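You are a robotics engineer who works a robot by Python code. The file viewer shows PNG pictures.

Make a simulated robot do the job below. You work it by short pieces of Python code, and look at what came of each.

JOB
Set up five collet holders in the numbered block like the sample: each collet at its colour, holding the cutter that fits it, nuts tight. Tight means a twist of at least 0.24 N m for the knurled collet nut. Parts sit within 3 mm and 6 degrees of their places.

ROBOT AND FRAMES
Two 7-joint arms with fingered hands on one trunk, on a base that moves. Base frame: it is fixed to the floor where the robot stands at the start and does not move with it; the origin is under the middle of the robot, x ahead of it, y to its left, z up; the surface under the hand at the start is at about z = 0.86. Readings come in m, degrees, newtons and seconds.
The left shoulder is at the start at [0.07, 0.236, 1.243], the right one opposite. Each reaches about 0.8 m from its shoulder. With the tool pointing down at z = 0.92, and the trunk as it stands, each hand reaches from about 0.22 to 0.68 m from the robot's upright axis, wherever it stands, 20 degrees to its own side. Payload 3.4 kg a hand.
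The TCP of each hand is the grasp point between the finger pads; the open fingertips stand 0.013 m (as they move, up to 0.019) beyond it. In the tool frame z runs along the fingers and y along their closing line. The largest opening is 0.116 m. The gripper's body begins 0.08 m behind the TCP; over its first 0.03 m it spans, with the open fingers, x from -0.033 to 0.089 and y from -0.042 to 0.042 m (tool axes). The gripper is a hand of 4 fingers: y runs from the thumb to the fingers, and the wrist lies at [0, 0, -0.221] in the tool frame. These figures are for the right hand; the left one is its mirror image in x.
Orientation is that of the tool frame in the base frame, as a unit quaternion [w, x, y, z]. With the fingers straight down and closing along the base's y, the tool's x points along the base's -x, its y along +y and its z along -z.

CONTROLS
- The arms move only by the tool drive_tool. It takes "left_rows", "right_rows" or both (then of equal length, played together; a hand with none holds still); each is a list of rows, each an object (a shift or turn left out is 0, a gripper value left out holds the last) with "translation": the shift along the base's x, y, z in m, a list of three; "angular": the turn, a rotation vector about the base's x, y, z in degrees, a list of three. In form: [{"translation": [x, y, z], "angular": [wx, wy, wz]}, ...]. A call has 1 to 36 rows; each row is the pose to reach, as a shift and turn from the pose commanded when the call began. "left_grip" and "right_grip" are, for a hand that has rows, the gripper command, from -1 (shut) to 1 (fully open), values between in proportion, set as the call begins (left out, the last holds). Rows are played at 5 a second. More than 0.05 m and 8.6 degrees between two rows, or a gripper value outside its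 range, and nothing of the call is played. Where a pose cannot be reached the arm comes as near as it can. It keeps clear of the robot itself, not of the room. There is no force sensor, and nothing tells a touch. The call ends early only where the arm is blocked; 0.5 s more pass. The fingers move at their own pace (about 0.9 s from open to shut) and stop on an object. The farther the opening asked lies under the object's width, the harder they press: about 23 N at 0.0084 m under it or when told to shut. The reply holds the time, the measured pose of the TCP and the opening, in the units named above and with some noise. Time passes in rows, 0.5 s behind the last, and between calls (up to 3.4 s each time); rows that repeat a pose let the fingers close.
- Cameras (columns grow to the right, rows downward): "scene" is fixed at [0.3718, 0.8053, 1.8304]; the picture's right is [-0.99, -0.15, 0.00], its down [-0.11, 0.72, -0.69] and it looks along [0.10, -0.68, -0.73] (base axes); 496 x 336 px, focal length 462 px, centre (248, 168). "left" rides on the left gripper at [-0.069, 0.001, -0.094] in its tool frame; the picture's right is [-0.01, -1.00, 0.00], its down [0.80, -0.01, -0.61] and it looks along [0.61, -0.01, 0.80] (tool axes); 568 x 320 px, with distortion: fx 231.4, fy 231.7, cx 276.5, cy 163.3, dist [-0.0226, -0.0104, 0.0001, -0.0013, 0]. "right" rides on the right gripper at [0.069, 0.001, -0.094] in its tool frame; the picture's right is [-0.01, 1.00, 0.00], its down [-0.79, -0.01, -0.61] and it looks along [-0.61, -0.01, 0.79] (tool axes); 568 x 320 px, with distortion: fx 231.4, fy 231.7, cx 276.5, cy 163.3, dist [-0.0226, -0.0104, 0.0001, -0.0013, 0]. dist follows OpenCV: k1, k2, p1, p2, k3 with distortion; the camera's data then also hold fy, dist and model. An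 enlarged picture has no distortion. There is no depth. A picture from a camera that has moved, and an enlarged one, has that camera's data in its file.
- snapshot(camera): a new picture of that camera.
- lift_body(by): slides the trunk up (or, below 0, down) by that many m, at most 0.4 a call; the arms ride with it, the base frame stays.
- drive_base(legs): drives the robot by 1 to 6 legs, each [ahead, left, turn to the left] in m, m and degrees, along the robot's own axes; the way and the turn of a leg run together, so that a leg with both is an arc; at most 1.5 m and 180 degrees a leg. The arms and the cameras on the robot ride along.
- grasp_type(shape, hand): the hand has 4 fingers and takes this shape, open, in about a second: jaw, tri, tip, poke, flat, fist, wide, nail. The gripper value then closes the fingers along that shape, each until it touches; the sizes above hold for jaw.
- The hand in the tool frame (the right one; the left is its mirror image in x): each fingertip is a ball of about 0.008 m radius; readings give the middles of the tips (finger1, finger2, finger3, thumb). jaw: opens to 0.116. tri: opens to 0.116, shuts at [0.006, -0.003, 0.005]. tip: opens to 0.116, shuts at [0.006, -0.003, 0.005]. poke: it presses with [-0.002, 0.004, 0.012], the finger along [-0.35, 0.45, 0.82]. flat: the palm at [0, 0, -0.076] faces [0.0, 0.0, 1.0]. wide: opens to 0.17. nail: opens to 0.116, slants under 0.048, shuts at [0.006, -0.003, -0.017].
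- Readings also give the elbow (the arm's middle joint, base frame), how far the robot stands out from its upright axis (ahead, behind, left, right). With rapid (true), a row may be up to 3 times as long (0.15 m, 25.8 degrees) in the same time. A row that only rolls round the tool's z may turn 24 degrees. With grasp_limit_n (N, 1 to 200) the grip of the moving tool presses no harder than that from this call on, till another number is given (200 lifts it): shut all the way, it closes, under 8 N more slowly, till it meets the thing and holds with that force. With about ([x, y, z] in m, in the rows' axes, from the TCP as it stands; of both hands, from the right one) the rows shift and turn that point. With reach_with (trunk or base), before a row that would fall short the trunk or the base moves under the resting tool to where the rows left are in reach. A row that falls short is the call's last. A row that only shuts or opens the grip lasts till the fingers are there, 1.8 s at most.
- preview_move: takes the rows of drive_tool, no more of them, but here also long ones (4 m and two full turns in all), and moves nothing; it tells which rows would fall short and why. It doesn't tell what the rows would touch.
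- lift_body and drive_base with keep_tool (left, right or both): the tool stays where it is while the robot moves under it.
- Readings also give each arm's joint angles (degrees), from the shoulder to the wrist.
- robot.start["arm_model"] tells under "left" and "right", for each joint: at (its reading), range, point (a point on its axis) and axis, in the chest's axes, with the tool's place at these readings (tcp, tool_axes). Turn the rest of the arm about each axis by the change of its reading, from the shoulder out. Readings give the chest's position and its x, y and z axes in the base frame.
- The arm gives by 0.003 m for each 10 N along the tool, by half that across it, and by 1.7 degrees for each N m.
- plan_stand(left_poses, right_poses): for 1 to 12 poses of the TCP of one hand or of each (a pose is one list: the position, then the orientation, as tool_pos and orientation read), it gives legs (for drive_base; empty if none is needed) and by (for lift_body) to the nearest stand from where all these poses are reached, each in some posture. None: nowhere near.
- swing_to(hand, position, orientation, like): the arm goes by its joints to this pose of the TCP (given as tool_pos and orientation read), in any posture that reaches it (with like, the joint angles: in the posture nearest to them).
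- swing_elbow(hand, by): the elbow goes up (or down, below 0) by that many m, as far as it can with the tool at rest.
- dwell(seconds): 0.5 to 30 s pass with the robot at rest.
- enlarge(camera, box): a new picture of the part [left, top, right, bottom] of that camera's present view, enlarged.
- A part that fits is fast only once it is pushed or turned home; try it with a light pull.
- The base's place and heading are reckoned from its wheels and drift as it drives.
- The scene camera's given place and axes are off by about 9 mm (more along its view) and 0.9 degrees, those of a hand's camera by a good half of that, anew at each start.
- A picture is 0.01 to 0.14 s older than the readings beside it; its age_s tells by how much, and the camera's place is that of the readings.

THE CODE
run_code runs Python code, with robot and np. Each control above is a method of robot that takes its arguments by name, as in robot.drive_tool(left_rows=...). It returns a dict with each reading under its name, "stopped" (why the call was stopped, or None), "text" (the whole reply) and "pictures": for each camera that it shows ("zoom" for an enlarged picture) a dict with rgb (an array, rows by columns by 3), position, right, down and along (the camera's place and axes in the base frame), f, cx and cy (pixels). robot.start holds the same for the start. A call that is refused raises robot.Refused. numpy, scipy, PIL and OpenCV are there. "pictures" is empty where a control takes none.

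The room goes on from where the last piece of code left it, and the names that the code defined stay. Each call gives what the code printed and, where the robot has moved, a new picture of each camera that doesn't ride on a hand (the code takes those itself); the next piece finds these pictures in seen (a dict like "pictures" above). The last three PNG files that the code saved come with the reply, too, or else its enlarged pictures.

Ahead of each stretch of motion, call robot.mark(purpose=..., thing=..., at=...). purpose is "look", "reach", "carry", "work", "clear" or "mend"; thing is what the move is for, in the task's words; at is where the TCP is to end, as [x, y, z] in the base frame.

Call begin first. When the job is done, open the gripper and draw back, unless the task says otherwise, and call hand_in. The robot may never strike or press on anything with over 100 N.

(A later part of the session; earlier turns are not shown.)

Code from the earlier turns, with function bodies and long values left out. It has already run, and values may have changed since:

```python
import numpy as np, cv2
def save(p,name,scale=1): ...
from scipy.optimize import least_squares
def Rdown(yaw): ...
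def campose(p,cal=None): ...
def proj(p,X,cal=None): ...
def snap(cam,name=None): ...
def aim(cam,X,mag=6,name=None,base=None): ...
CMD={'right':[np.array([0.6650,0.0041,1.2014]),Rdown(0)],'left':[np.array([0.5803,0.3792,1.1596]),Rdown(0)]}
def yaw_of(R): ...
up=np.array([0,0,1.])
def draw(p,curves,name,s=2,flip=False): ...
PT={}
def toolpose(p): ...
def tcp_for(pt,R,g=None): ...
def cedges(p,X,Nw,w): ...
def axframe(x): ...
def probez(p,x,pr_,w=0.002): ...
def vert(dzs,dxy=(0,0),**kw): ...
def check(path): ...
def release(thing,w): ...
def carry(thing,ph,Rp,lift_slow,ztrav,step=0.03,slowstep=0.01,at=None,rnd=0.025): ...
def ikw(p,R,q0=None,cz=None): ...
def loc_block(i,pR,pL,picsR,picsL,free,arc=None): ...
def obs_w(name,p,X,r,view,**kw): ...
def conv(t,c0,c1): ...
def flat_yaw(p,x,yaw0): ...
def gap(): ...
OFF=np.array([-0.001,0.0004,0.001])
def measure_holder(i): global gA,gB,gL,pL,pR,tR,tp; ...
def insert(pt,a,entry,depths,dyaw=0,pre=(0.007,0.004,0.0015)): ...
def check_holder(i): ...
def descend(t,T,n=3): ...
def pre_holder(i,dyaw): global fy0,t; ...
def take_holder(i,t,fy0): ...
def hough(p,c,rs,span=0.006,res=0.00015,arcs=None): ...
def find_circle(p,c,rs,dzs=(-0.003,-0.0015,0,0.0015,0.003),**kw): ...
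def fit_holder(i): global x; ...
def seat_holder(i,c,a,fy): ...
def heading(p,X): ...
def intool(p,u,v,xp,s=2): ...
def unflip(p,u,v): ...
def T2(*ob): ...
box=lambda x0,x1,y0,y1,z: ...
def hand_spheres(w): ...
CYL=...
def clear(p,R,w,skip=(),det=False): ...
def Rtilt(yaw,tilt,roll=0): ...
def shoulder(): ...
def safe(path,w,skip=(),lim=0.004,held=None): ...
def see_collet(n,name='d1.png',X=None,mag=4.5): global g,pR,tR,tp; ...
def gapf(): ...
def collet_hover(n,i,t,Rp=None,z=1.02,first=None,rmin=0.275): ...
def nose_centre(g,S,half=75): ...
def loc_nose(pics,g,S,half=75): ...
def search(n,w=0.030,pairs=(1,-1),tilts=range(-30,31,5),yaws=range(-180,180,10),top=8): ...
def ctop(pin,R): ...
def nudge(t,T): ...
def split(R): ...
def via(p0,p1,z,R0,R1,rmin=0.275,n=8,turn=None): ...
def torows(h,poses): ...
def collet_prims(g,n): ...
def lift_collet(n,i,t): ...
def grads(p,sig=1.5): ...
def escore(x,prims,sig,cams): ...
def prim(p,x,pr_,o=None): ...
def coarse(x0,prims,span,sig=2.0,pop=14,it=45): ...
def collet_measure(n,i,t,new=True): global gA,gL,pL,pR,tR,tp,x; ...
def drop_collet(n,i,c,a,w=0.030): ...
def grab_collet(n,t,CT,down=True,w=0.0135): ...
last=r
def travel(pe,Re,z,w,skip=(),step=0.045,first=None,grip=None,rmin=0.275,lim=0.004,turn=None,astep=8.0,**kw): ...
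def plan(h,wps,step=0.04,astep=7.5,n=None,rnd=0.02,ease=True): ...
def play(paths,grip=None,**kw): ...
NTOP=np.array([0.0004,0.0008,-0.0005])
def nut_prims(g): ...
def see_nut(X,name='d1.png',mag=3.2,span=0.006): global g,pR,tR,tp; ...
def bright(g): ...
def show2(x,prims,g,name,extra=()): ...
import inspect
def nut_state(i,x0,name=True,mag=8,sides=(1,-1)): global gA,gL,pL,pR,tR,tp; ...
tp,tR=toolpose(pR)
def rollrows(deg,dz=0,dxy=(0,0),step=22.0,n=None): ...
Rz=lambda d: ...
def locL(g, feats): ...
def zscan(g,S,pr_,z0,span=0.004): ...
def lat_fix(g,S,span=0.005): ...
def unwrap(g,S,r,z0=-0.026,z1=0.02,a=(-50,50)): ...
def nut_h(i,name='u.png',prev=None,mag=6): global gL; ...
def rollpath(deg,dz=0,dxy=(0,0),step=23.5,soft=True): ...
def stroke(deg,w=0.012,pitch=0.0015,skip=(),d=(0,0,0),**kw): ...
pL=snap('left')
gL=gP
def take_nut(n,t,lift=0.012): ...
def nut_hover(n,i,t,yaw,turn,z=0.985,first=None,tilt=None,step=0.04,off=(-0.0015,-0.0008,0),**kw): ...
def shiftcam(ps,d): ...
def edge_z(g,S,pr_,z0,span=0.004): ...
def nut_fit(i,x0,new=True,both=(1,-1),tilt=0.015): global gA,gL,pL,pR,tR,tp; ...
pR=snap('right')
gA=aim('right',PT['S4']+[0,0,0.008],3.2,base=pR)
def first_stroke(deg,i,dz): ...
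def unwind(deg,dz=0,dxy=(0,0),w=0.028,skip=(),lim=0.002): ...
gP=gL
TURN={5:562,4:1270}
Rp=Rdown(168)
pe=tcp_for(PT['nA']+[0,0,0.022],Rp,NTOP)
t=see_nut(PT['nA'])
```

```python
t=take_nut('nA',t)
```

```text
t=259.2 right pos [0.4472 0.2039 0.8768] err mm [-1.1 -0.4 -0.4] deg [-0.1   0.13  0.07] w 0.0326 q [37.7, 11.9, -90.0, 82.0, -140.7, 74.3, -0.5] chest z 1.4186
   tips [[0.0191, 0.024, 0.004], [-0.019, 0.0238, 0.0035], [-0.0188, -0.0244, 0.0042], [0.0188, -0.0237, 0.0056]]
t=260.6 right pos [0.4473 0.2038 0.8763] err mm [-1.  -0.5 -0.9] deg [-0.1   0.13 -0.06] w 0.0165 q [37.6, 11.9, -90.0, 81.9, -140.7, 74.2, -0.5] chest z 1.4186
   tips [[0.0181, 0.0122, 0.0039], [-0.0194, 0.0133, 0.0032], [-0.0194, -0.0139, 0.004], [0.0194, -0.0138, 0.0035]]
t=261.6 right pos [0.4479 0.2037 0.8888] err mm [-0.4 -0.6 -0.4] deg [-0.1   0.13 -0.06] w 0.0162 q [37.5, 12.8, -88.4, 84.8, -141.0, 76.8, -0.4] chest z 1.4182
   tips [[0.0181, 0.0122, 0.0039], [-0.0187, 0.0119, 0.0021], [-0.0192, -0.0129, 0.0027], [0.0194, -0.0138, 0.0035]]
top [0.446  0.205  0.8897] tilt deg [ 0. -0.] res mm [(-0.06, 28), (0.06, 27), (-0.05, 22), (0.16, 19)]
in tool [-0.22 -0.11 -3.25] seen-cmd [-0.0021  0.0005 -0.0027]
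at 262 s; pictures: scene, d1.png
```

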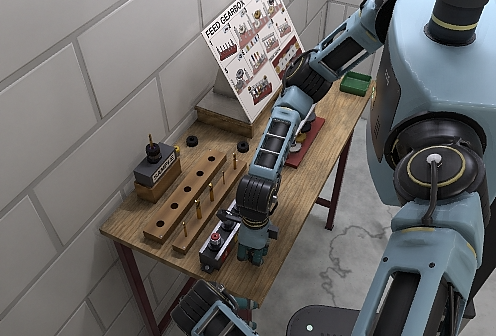

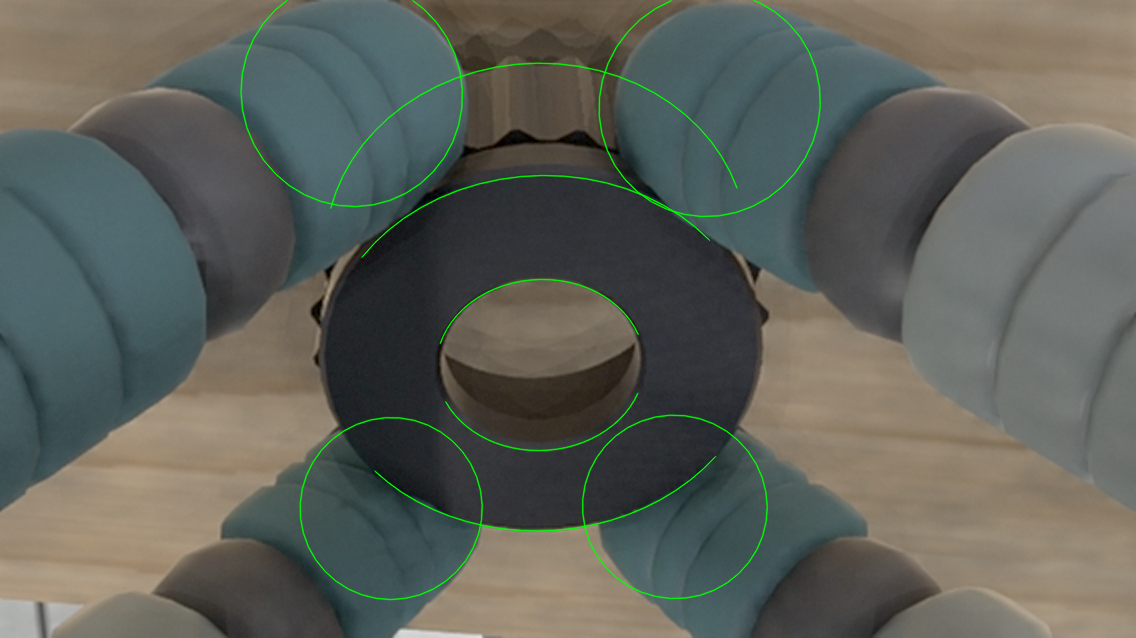

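```python
nut_hover('nA',1,t,258,90,z=0.972,first=(0.025,0.0125),astep=8.4,step=0.03,off=(-0.0015,-0.0005,-0.001))
print(last["right joints allow a turn about the tool's z of"])
x=nut_fit(1,np.r_[PT['S1']+[0,0,0.026],0,0])
```

```text
clearance (0.0286, 'S2', array([0.544, 0.203, 0.961])) rows 19
t=265.9 right pos [0.5419 0.2014 0.9629] err mm [-1.7 -1.9  1.4] deg [-0.32  0.03 -0.34] w 0.0155 q [59.1, 11.4, -94.4, 79.9, -119.0, 75.4, -94.2] chest z 1.4178
   tips [[0.0188, 0.011, 0.003], [-0.0187, 0.0119, 0.0021], [-0.0192, -0.0129, 0.0027], [0.0192, -0.0136, 0.0025]]
[290.0, -80.0]
left shift [  2.75 -12.08  -6.18]
z left 0.024799999999999822
holder probes [array([0.4 , 0.59, 0.75]), array([-0.52, -0.12,  0.19])]
top [0.5416 0.2033 0.9378] tilt deg [ 0. -0.] res mm [(0.03, 14), (0.18, 7)]
right shift [-0.34  0.67  0.04]
top [0.5398 0.1997 0.9626] tilt deg [1.05 0.08] res mm [(-0.19, 18), (0.08, 8), (0.32, 4), (0.01, 19), (0.05, 9), (-0.02, 5), (-0.0, 26), (-0.01, 18), (-0.03, 16)]
bottom-rim [-2.44 -2.92  7.91] top-rim [-2.13 -2.89 24.9 ] in tool [-0.56 -1.02 -1.69] seen-cmd [-3.   -2.6  -0.49]
at 266 s; pictures: scene, gl.png, ga.png
```

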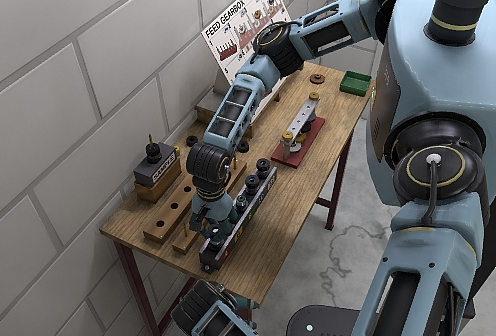

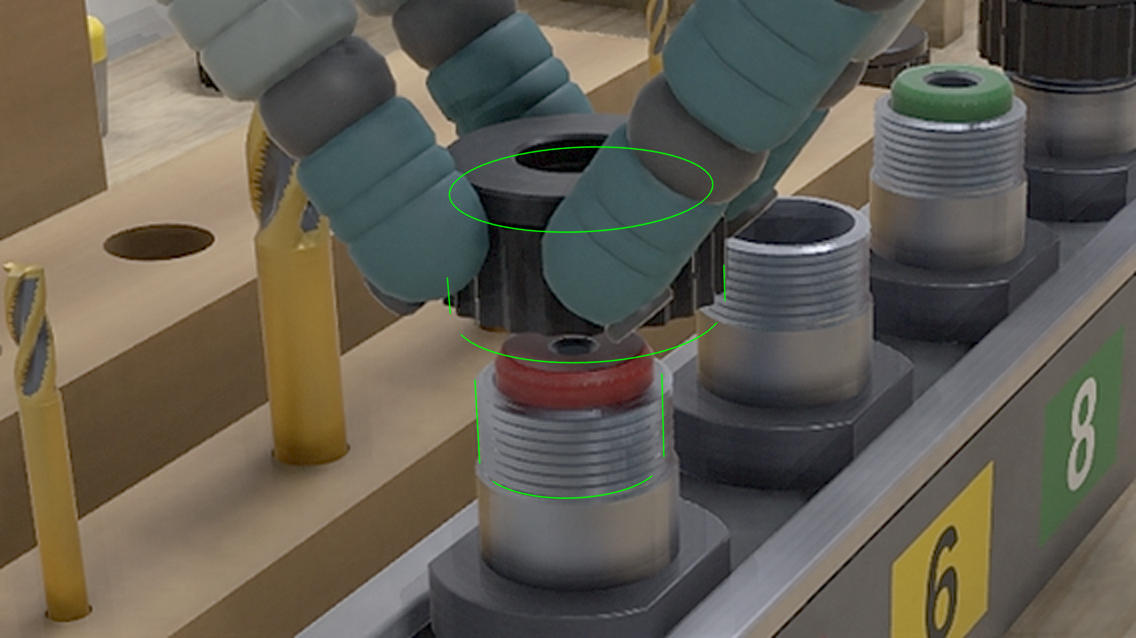

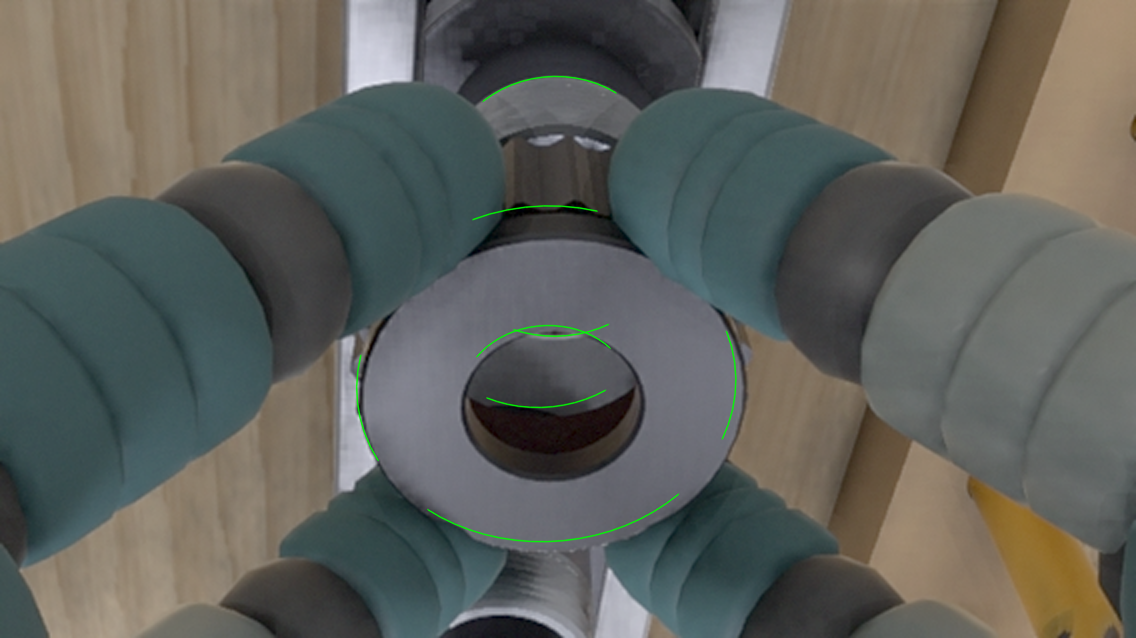

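```python
def fitfree(x,prims,B,wins=(0.001,0.0006),sig=None,quiet=False):
    """x + B.T@k with only k free; plain quadratic prior sig on k"""
    x0=np.array(x,float); B=np.array(B,float); k=np.zeros(len(B))
    for w in wins:
        T=[]; xx=x0+k@B
        for p,pr_ in prims:
            X,N=prim(p,xx,pr_); s,ok,y=cedges(p,X,N,w); ok&=y>0.3*np.median(y)
            m=proj(p,X+N*s[:,None]); m0=proj(p,X); tg=np.gradient(m0,axis=0); nn=np.stack([tg[:,1],-tg[:,0]],1); nn/=np.linalg.norm(nn,axis=1)[:,None]
            nn*=np.sign(((proj(p,X+N*1e-4)-m0)*nn).sum(1))[:,None]
            o,R=campose(p); T.append((p,pr_,m,nn,ok,((X[0]-o)@R[:,2])/p['f']))
        def f(k,det=False):
            rs=[((m-proj(p,prim(p,x0+k@B,pr_)[0]))*nn).sum(1)[ok]*sc for p,pr_,m,nn,ok,sc in T]
            if det: return rs
            r=np.concatenate(rs)/0.0003; c=w/0.0003/4
            return np.r_[np.sign(r)*c*np.sqrt(np.log1p((r/c)**2)),k/(sig if sig is not None else 2.0)]
        k=least_squares(f,k).x
    if not quiet: print('k',k.round(2),'res',[(round(float(np.median(r))*1000,2),len(r)) if len(r) else None for r in f(k,True)])
    return x0+k@B
E5=np.diag([.001,.001,.001,.0175,.0175])
def pinL(g,S,ps=(),bare=True):
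    o=campose(g)[0]; e=np.cross(up,S-o); e/=np.linalg.norm(e); xh=np.r_[S+lat_fix(g,S,0.004),0,0]
    z=edge_z(g,xh[:3],('arc',.0122,.0121,-60,60),S[2],0.0001+0.0001); 
    pr_=[(g,('sil',.014,.021,.012,.012,s)) for s in (1,-1)]+[(g,('arc',.0122,.0121,-60,60))]
    h=fitfree(xh,pr_,[np.r_[e*.001,0,0],E5[2]],wins=(.001,.0006)); shiftcam([g,*ps],h[:3]-S); print('left shift',((h[:3]-S)*1000).round(2)); return pr_
def nut_fit(i,x0,new=True,both=(1,-1),far=True):
    global pL,gL,pR,tp,tR,gA
    S=PT['S%d'%i]
    if new:
        pL=snap('left'); gL=aim('left',S+[0,0,0.006],6,base=pL)
        pR=snap('right'); gA=aim('right',x0[:3]-[0,0,0.010],2.8,base=pR)
    for p in (pL,gL,pR,gA): p.pop('fix',None)
    tp,tR=toolpose(pR); xh=np.r_[S,0,0]; hl=pinL(gL,S,[pL])
    hr=[(gA,('arc',.0122,.0123,-35,35))]+([(gA,('arc',0.0003,.0122,160,200))] if far else [])
    h=fitfree(xh,hr,E5[:2],wins=(.0012,.0006),sig=1.0); shiftcam([gA,pR],h[:3]-S)
    z=edge_z(gL,x0[:3],('arc',.017,.0176,-70,70),x0[2],0.004); print('z left',z-S[2])
    pr_=[(gA,('arc',0.0004,.0169,135,225)),(gA,('arc',0.0004,.0169,70,110)),(gA,('arc',0.0004,.0169,250,290)),(gA,('arc',.0003,.0076,-50,50)),(gA,('arc',.017,.0125,150,210)),(gA,('arc',.004,.017,-18,18)),(gL,('arc',.017,.0176,-70,70))]+[(gL,('sil',.012,.016,.018,.018,s)) for s in both]
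    x_=coarse(np.r_[x0[:2],z,0,0],pr_,[.003,.003,.001,.01,.01])
    x_=fitfree(x_,pr_,E5,wins=(0.001,0.0006,.0005),sig=np.array([2,2,2,.7,.7])); c,a=axframe(x_)
    print('bottom-rim',((c-a*0.017-S)*1000).round(2),'top-rim',((c-S)*1000).round(2),'tilt',np.degrees(x_[3:]).round(1),'in tool',(tR.T@(c+h[:3]-S-tp)*1000).round(2),'seen-cmd',((tp-CMD['right'][0])*1000).round(2))
    show2(x_,pr_,gL,'gl.png',[prim(gL,xh,q)[0] for _,q in hl]+[prim(gL,x_,('arc',0,.0169,0,360))[0]])
    show2(x_,pr_,gA,'ga.png',[prim(gA,xh,q)[0] for _,q in hr])
    return x_
x=nut_fit(1,np.r_[PT['S1']+[-0.001,-0.002,0.026],0,0],new=False)
```

```text
k [ 0.11 -0.25] res [(0.51, 17), (0.04, 20), (-0.05, 22)]
left shift [ 0.85  0.16 -0.25]
k [-0.32  0.65] res [(0.03, 14), (0.4, 7)]
z left 0.028099999999999348
k [0.04 0.08 0.09 0.66 0.15] res [(-0.06, 17), (-0.26, 7), (0.07, 8), (0.16, 20), (0.32, 9), (-0.03, 7), (-0.05, 25), (0.04, 20), (0.0, 20)]
bottom-rim [-2.1  -2.24 10.38] top-rim [-1.88 -2.35 27.38] tilt [ 0.8 -0.4] in tool [-0.   -0.87 -4.12] seen-cmd [-3.   -2.6  -0.49]
at 266 s; pictures: gl.png, ga.png
```

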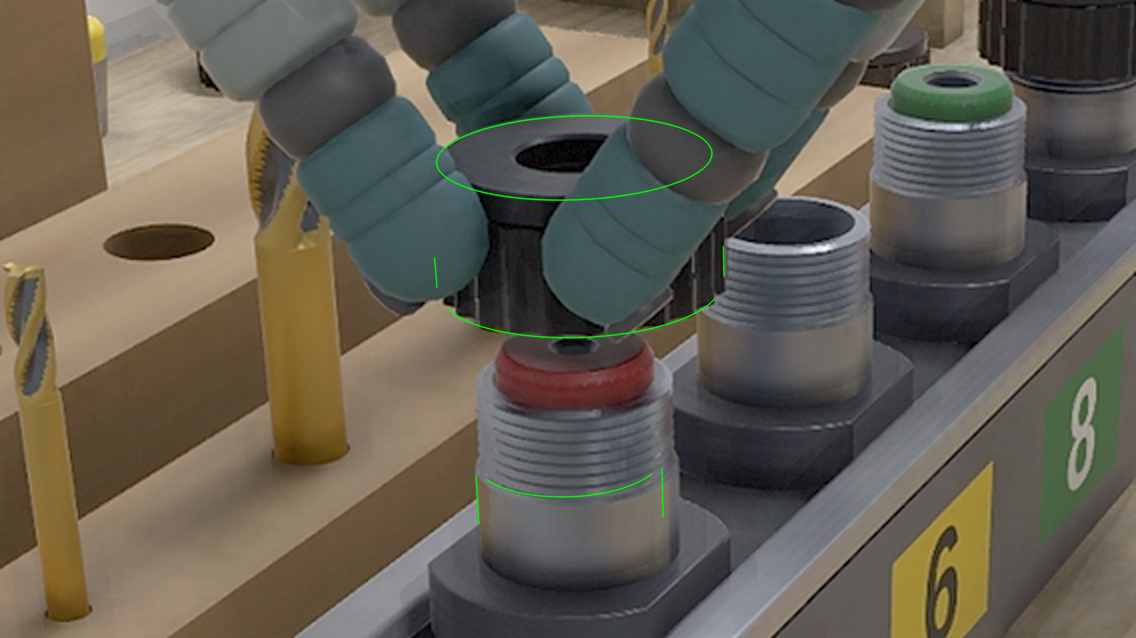

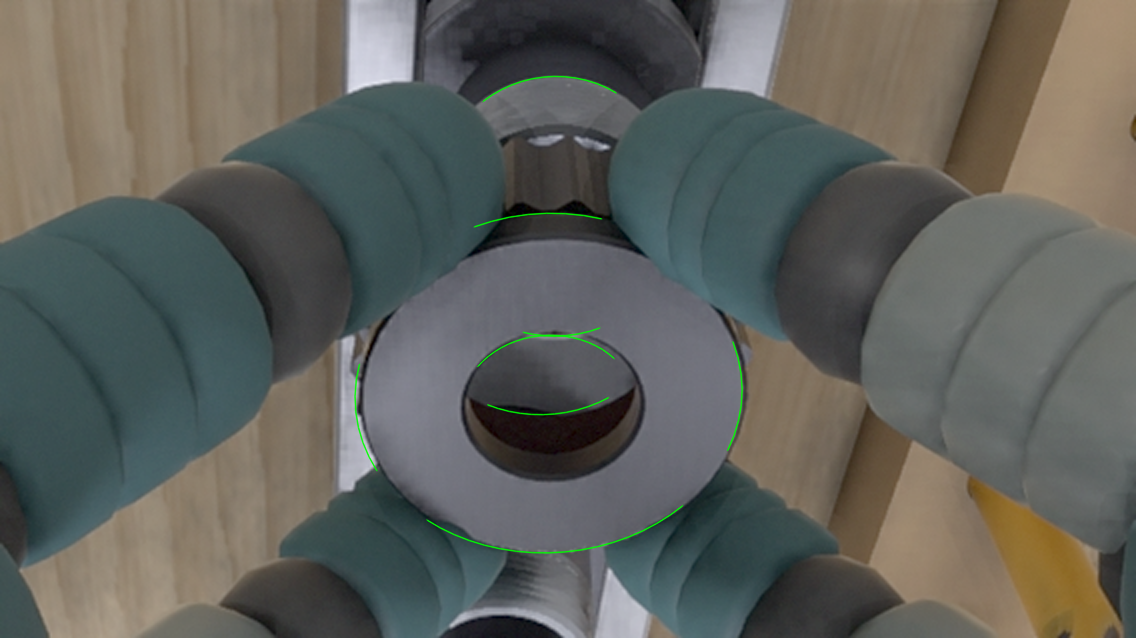

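```python
src=inspect.getsource(lat_fix).replace('.0121,.0121','.0125,.0125'); exec(src)
def pinL(g,S,ps=(),bare=True):
    o=campose(g)[0]; e=np.cross(up,S-o); e/=np.linalg.norm(e); xh=np.r_[S+lat_fix(g,S,0.004),0,0]
    pr_=[(g,('sil',.014,.021,.0125,.0125,s)) for s in (1,-1)]+[(g,('arc',.0122,.0125,-60,60))]
    h=fitfree(xh,pr_,[np.r_[e*.001,0,0],E5[2]],wins=(.001,.0006)); shiftcam([g,*ps],h[:3]-S); print('left shift',((h[:3]-S)*1000).round(2)); return pr_
x=nut_fit(1,x,new=False,both=(1,))
```

```text
k [-0.08 -0.24] res [(-0.19, 20), (-0.07, 20), (0.01, 22)]
left shift [ 0.46  0.09 -0.24]
k [-0.32  0.65] res [(0.03, 14), (0.4, 7)]
z left 0.027778384914828425
k [-0.17 -0.34 -0.13 -0.01 -0.2 ] res [(-0.06, 15), (-0.19, 8), (-0.16, 8), (0.01, 18), (0.24, 9), (-0.08, 7), (-0.02, 23), (-0.0, 20)]
bottom-rim [-1.77 -2.01 10.65] top-rim [-1.63 -1.9  27.65] tilt [0.5 0.4] in tool [ 0.49 -0.73 -4.4 ] seen-cmd [-3.   -2.6  -0.49]
at 266 s; pictures: gl.png, ga.png
```

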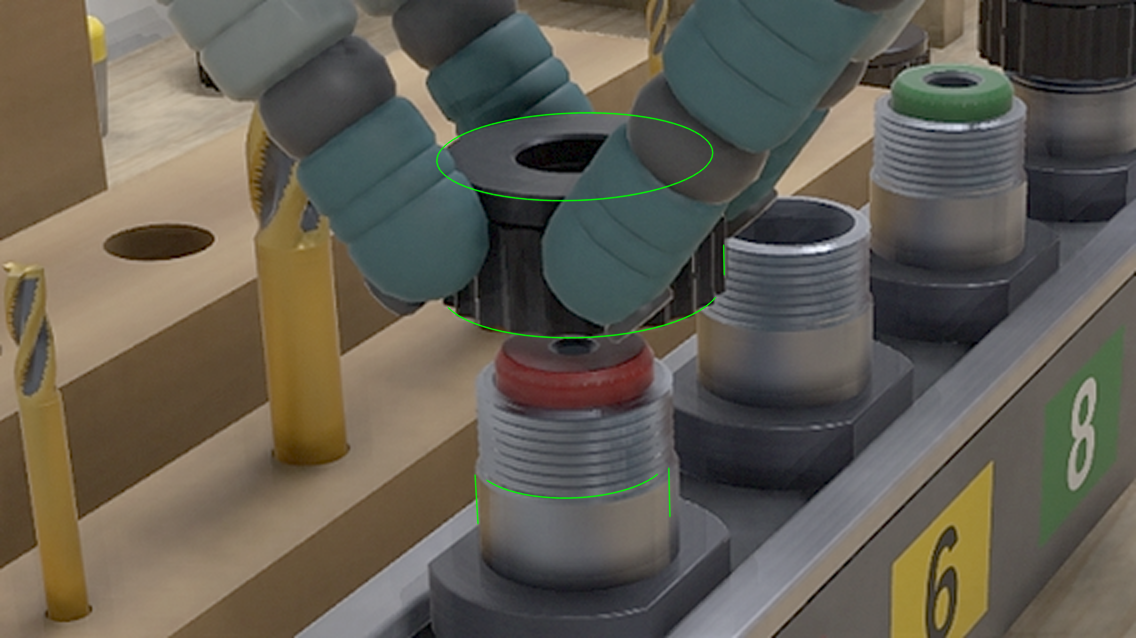

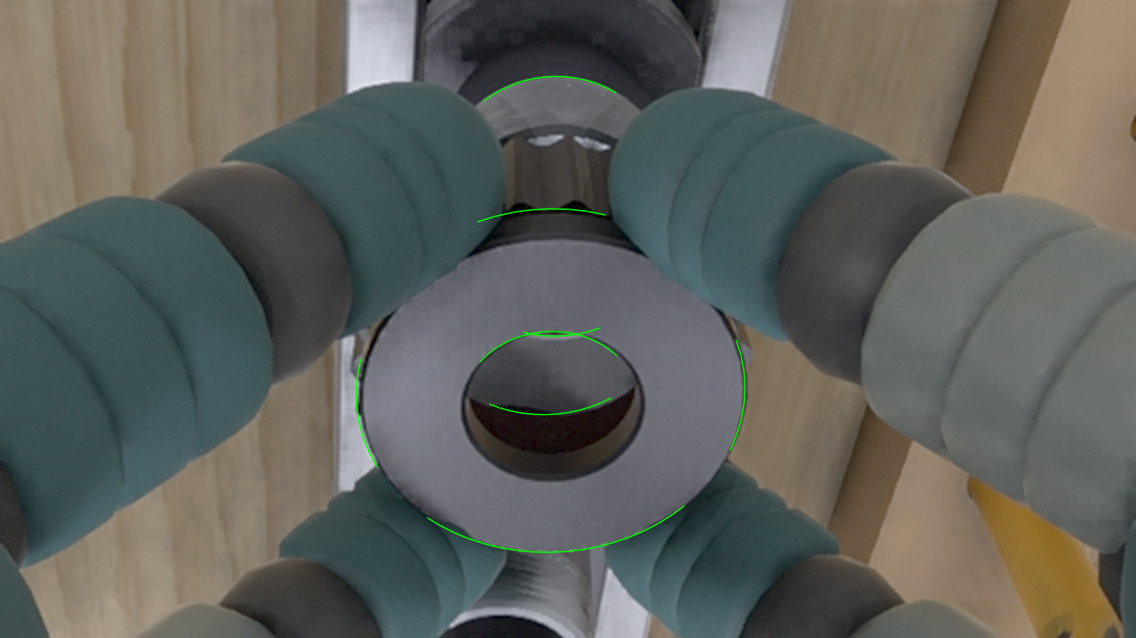

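```python
src=inspect.getsource(nut_fit).replace("('arc',.0122,.0123,-35,35)","('arc',.0124,.0127,-35,35)").replace("('arc',0.0003,.0122,160,200)","('arc',0.0003,.0125,160,200)"); exec(src)
p0,R0=CMD['right']; d=np.array([0.0014,0.0015,0])
r=play({'right':[(p0+d*0.7+[0,0,-0.002],R0),(p0+d+[0,0,-0.005],R0),(p0+d+[0,0,-0.0075],R0)]})
x=nut_fit(1,x+np.r_[d+[0,0,-0.0075],0,0],both=(1,))
```

```text
t=266.8 right pos [0.5424 0.2036 0.9547] err mm [-2.6 -1.2  0.7] deg [-0.16  0.02 -0.5 ] w 0.0155 q [58.5, 10.4, -94.8, 77.9, -119.3, 74.5, -94.7] chest z 1.4178
   tips [[0.0188, 0.011, 0.003], [-0.0187, 0.0119, 0.0021], [-0.0192, -0.0129, 0.0027], [0.0192, -0.0136, 0.0025]]
k [-0.09 -0.18] res [(-0.07, 20), (-0.05, 20), (0.0, 22)]
left shift [ 0.4   0.08 -0.18]
k [-0.62 -0.64] res [(-0.06, 11), (-0.32, 8)]
z left 0.019653279101496723
k [0.22 0.33 0.23 0.04 0.7 ] res [(-0.04, 17), (0.06, 8), (-0.07, 8), (0.04, 20), (0.07, 12), (-0.32, 7), (-0.04, 26), (0.12, 20)]
bottom-rim [-0.45  0.04  3.08] top-rim [-0.32  0.41 20.08] tilt [0.4 1.3] in tool [-0.17 -0.62 -3.37] seen-cmd [-3.36 -2.41  0.46]
at 267 s; pictures: scene, gl.png, ga.png
```

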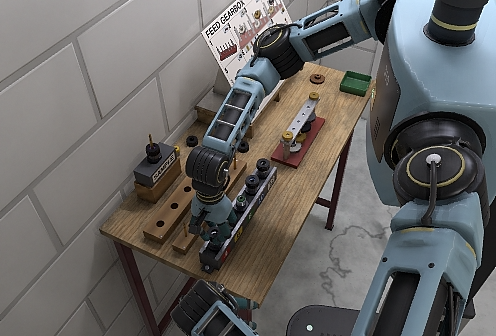

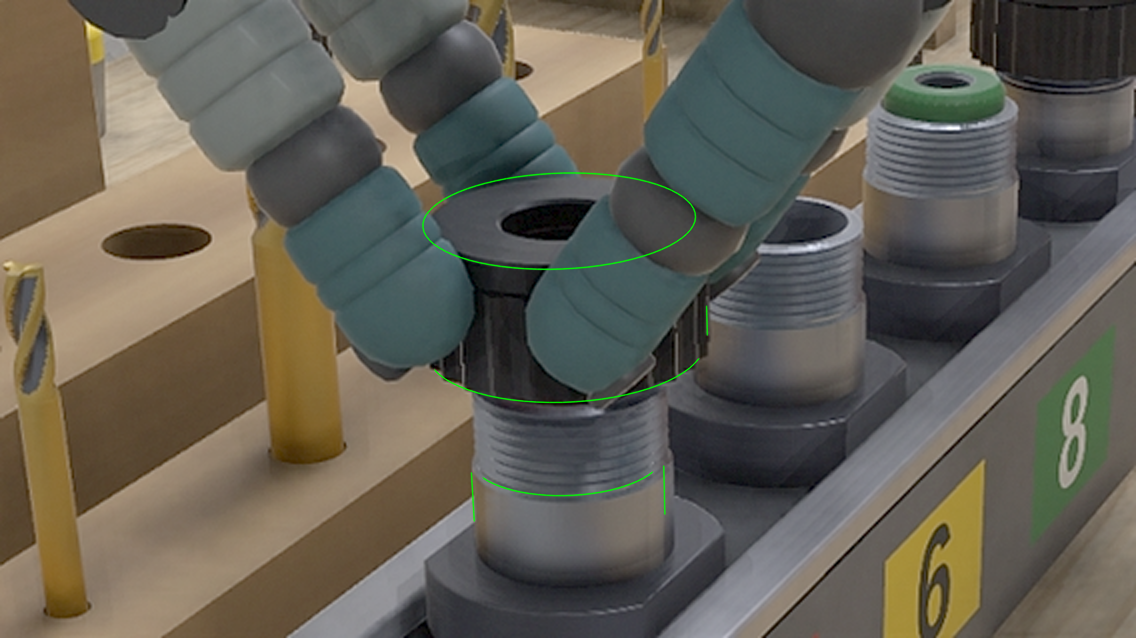

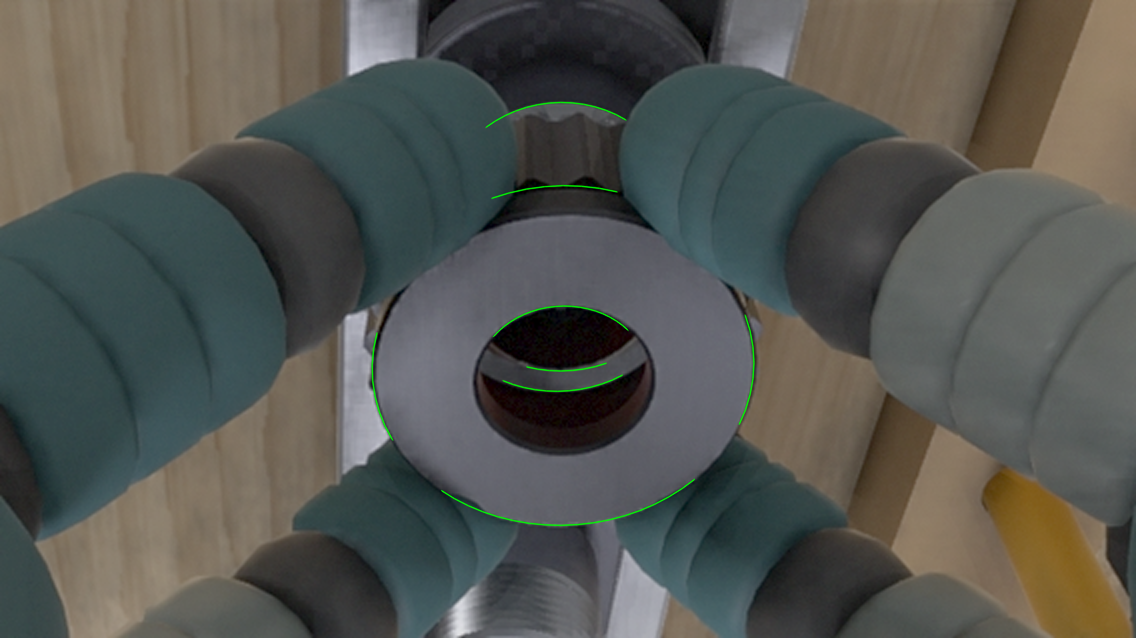

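```python
r=vert([-0.0025,-0.005,-0.0072],dxy=(0.0001,0))
def look_nut(i,prev=None):
    global pR,gA
    nut_h(i,prev=prev); pR=snap('right'); gA=aim('right',PT['S%d'%i]+[0,0,0.008],3.2,base=pR); save(bright(gA),'ga.png',2); draw(bright(gL),[],'gl.png',flip=True)
look_nut(1)
```

```text
t=267.8 right pos [0.543  0.2026 0.9497] err mm [-2.1 -2.2  2.9] deg [-0.25 -0.06  0.07] w 0.0157 q [58.2, 9.8, -95.0, 76.4, -119.3, 73.8, -95.8] chest z 1.4181
   tips [[0.0188, 0.011, 0.003], [-0.0195, 0.0109, 0.0024], [-0.0192, -0.0129, 0.0027], [0.0192, -0.0136, 0.0025]]
at 268 s; pictures: scene, u.png, ga.png, gl.png
```

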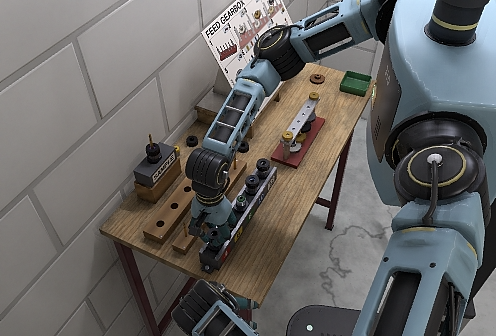

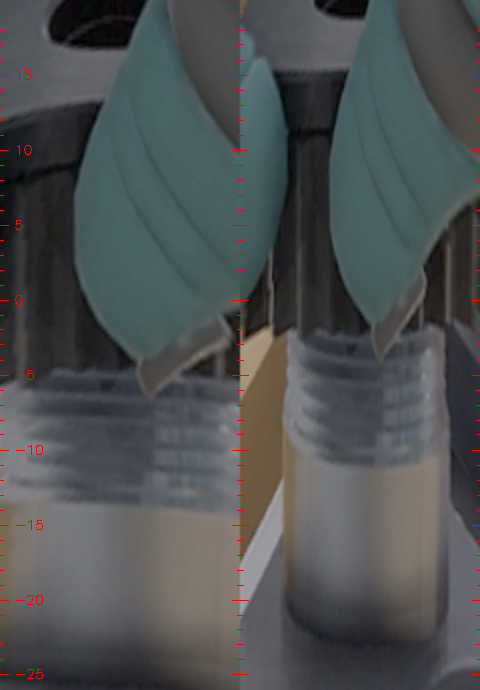

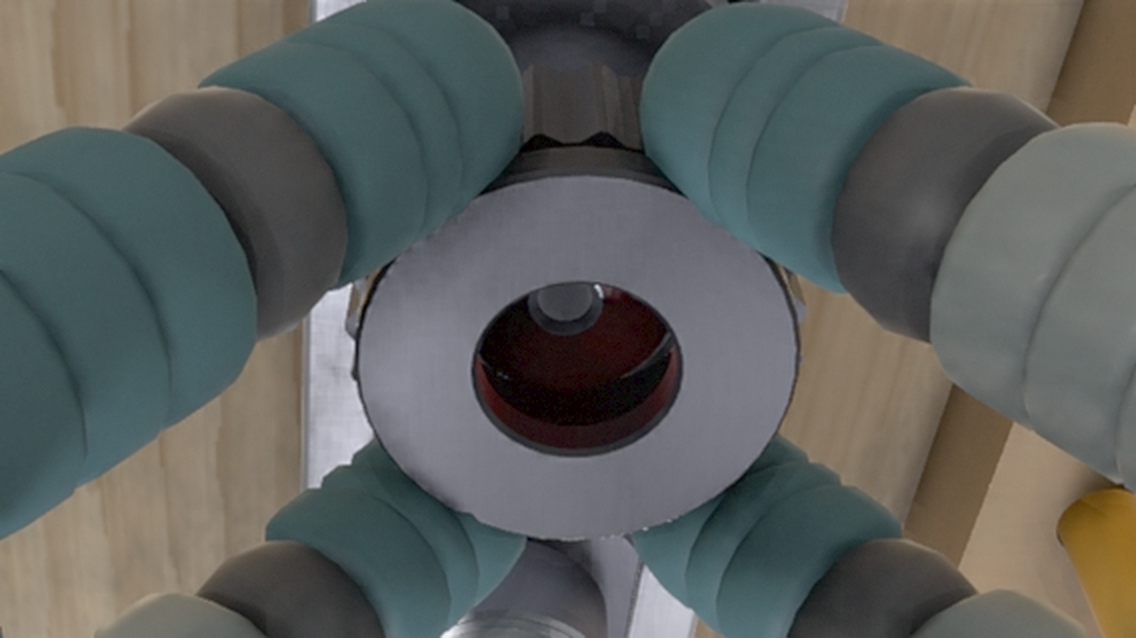

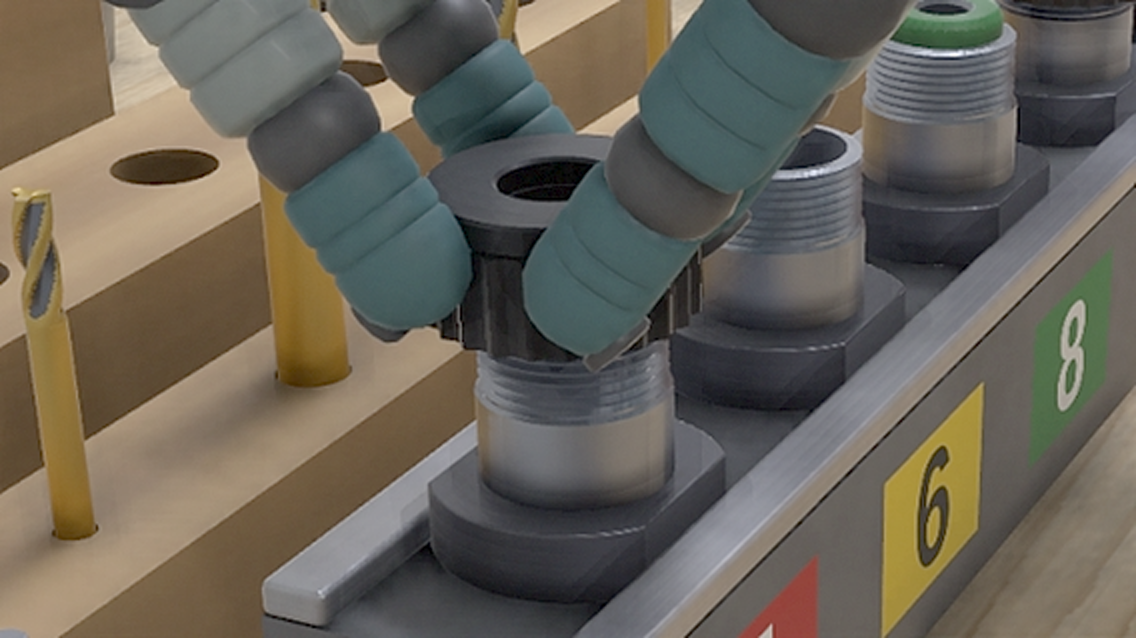

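```python
x=nut_fit(1,np.r_[PT['S1']+[0.0005,0,0.015],0,0],both=(1,),far=False)
print(probez(gL,np.r_[PT['S1'],0,0],('arc',0.0225,.0125,-40,40),0.003), probez(gL,np.r_[PT['S2'],0,0],('arc',0.0,.0125,-60,0),0.003))
```

```text
k [-0.07 -0.14] res [(-0.15, 20), (-0.06, 20), (-0.02, 24)]
left shift [ 0.47  0.09 -0.14]
k [0.46 0.38] res [(0.01, 11)]
z left 0.015099999999999558
k [0.31 0.37 0.22 0.19 1.24] res [(0.12, 18), (0.15, 8), (-0.16, 8), (0.06, 20), (0.15, 12), (-0.24, 8), (0.09, 22), (-0.2, 20)]
bottom-rim [ 0.34 -0.05 -1.01] top-rim [ 0.37  0.48 15.98] tilt [0.1 1.8] in tool [ 0.1  -0.62 -3.97] seen-cmd [-1.74 -1.58  2.96]
[-0.5  -0.04  0.15] [1.87 2.43 2.72]
at 268 s; pictures: gl.png, ga.png
```

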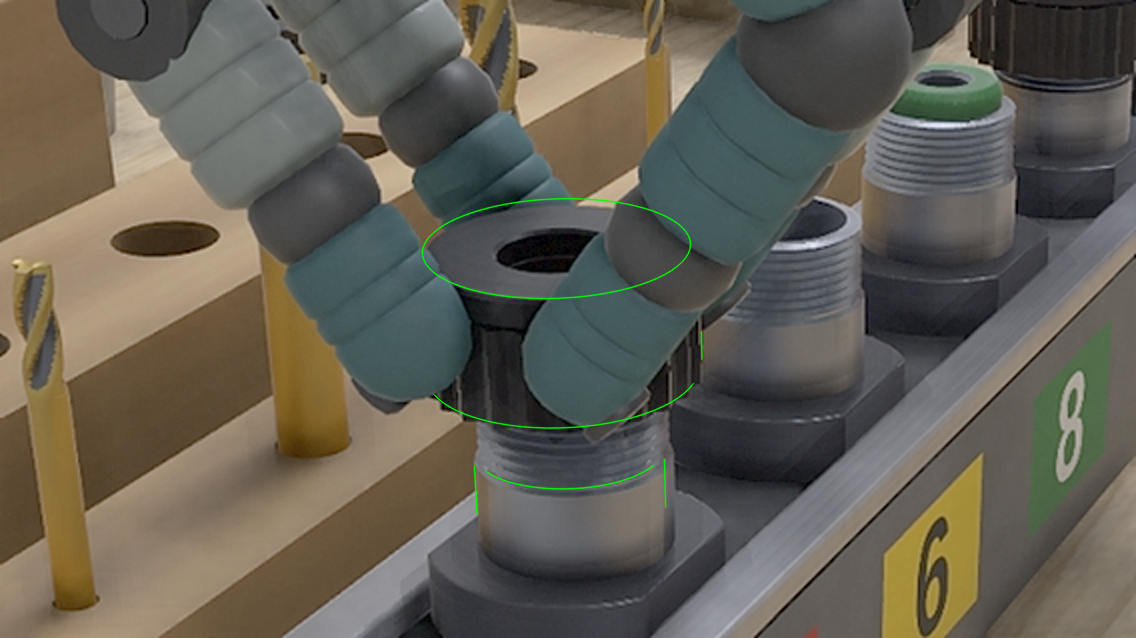

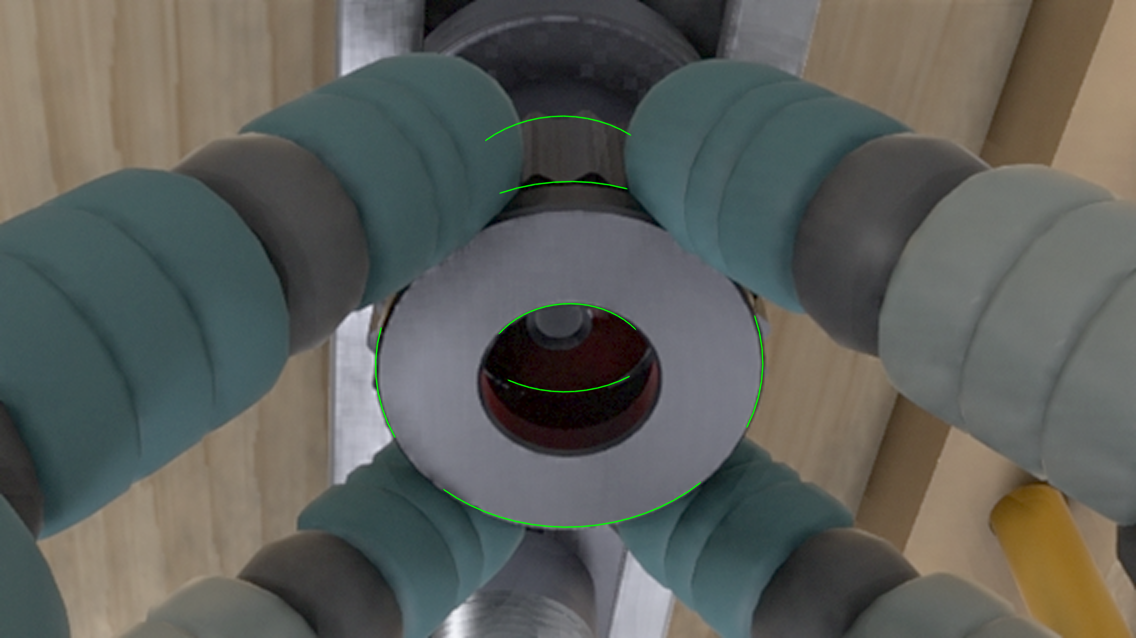

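```python
p0,R0=CMD['right']
robot.mark(purpose='work',thing='collet nut',at=(p0+[-0.001,0,0]).tolist())
r=play({'right':[(p0+[-0.0007,0,0.0006],Rz(5)@R0),(p0+[-0.0011,0,0.0],Rz(12)@R0)]})
gP=gL; look_nut(1,gP)
```

```text
t=268.7 right pos [0.5424 0.2025 0.9463] err mm [-1.6 -2.3 -0.5] deg [ 0.    0.16 -0.16] w 0.0157 q [59.1, 9.8, -96.7, 76.5, -118.1, 72.6, -106.9] chest z 1.4176
   tips [[0.0188, 0.011, 0.003], [-0.0195, 0.0109, 0.0024], [-0.0192, -0.0129, 0.0027], [0.0192, -0.0136, 0.0025]]
at 269 s; pictures: scene, u.png, ga.png, gl.png
```

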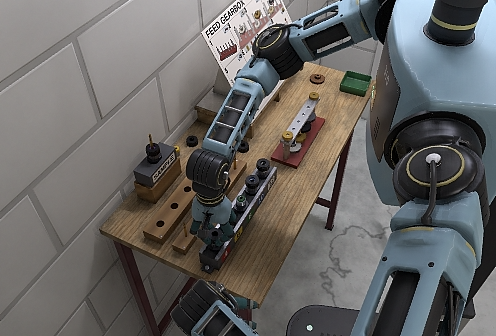

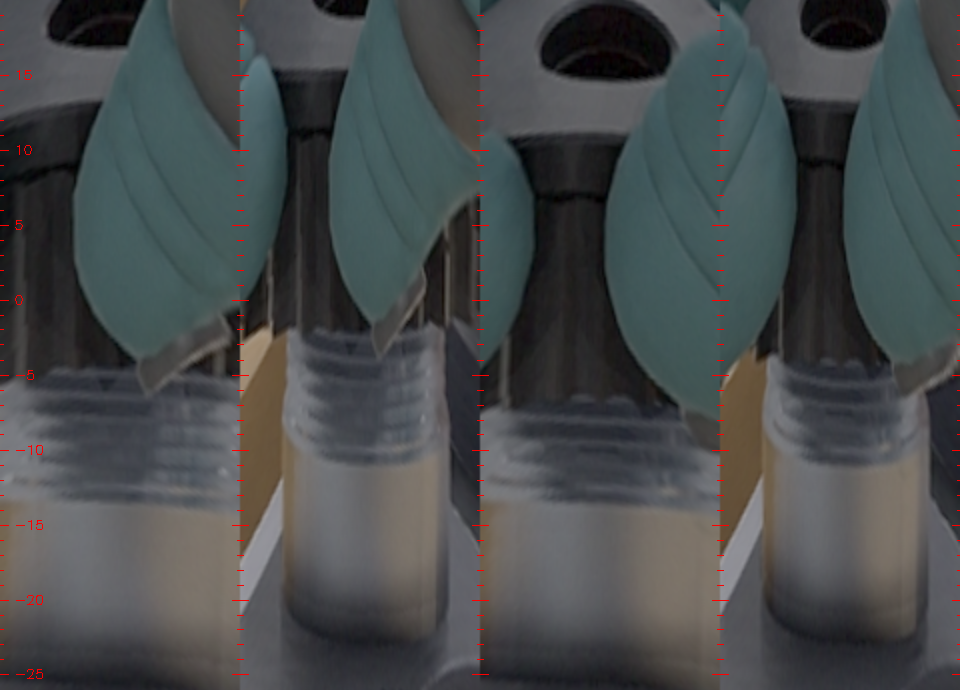

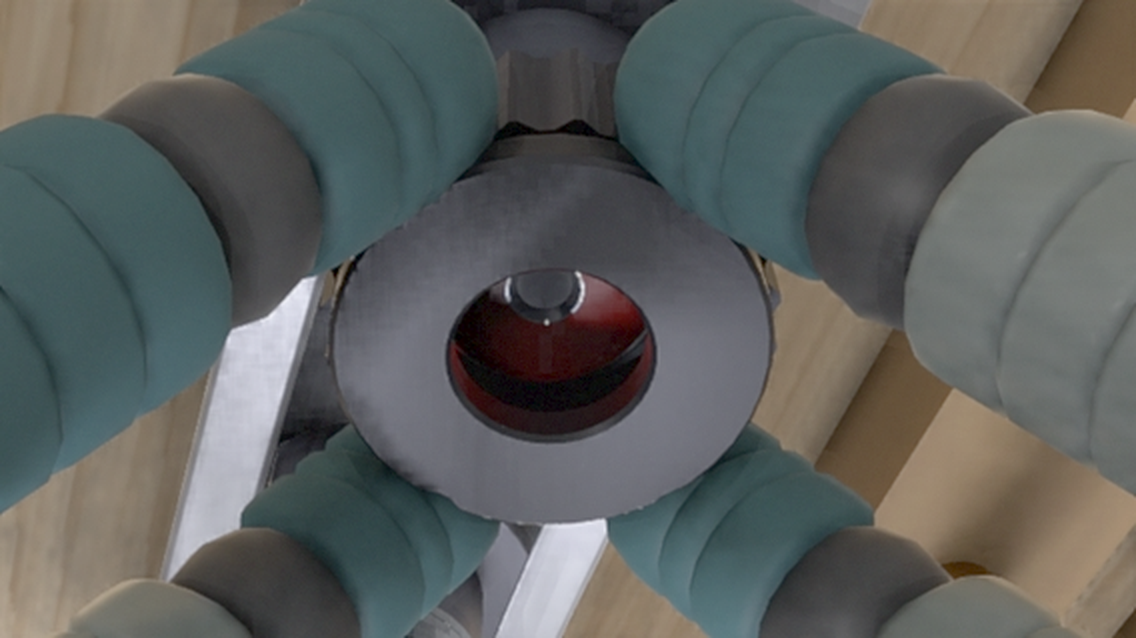

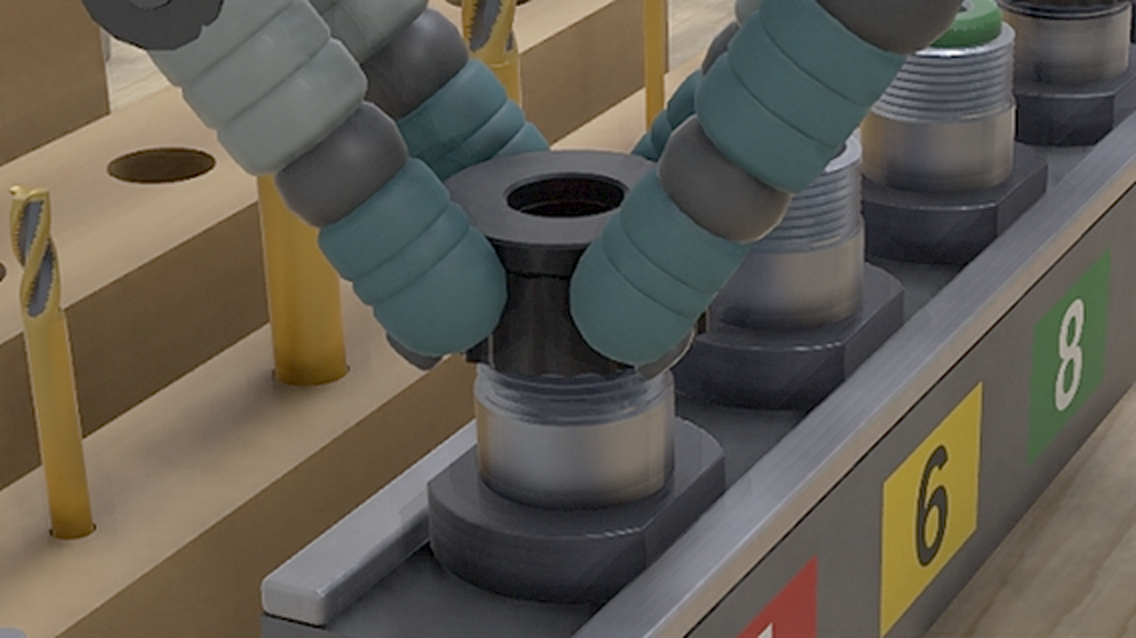

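```python
print(last["right joints allow a turn about the tool's z of"])
gP=gL; r=first_stroke(275,1,-0.0018); look_nut(1,gP); print(last["right joints allow a turn about the tool's z of"],last['right_elbow']); TURN[1]=275
```

```text
[300.0, -70.0]
clearance (0.0176, 'F1', array([0.544, 0.205, 0.945])) rows 13
t=271.9 right pos [0.5423 0.2046 0.9465] err mm [-1.7 -0.2  1.5] deg [-0.   -0.11  0.07] w 0.0157 q [31.7, 4.1, -59.9, 76.3, -151.1, 90.0, 150.1] chest z 1.4179
   tips [[0.0188, 0.011, 0.003], [-0.0186, 0.0127, 0.0029], [-0.0192, -0.0129, 0.0027], [0.0192, -0.0136, 0.0025]]
[30.0, -340.0] [0.3564, -0.0386, 1.1894]
at 272 s; pictures: scene, u.png, ga.png, gl.png
```

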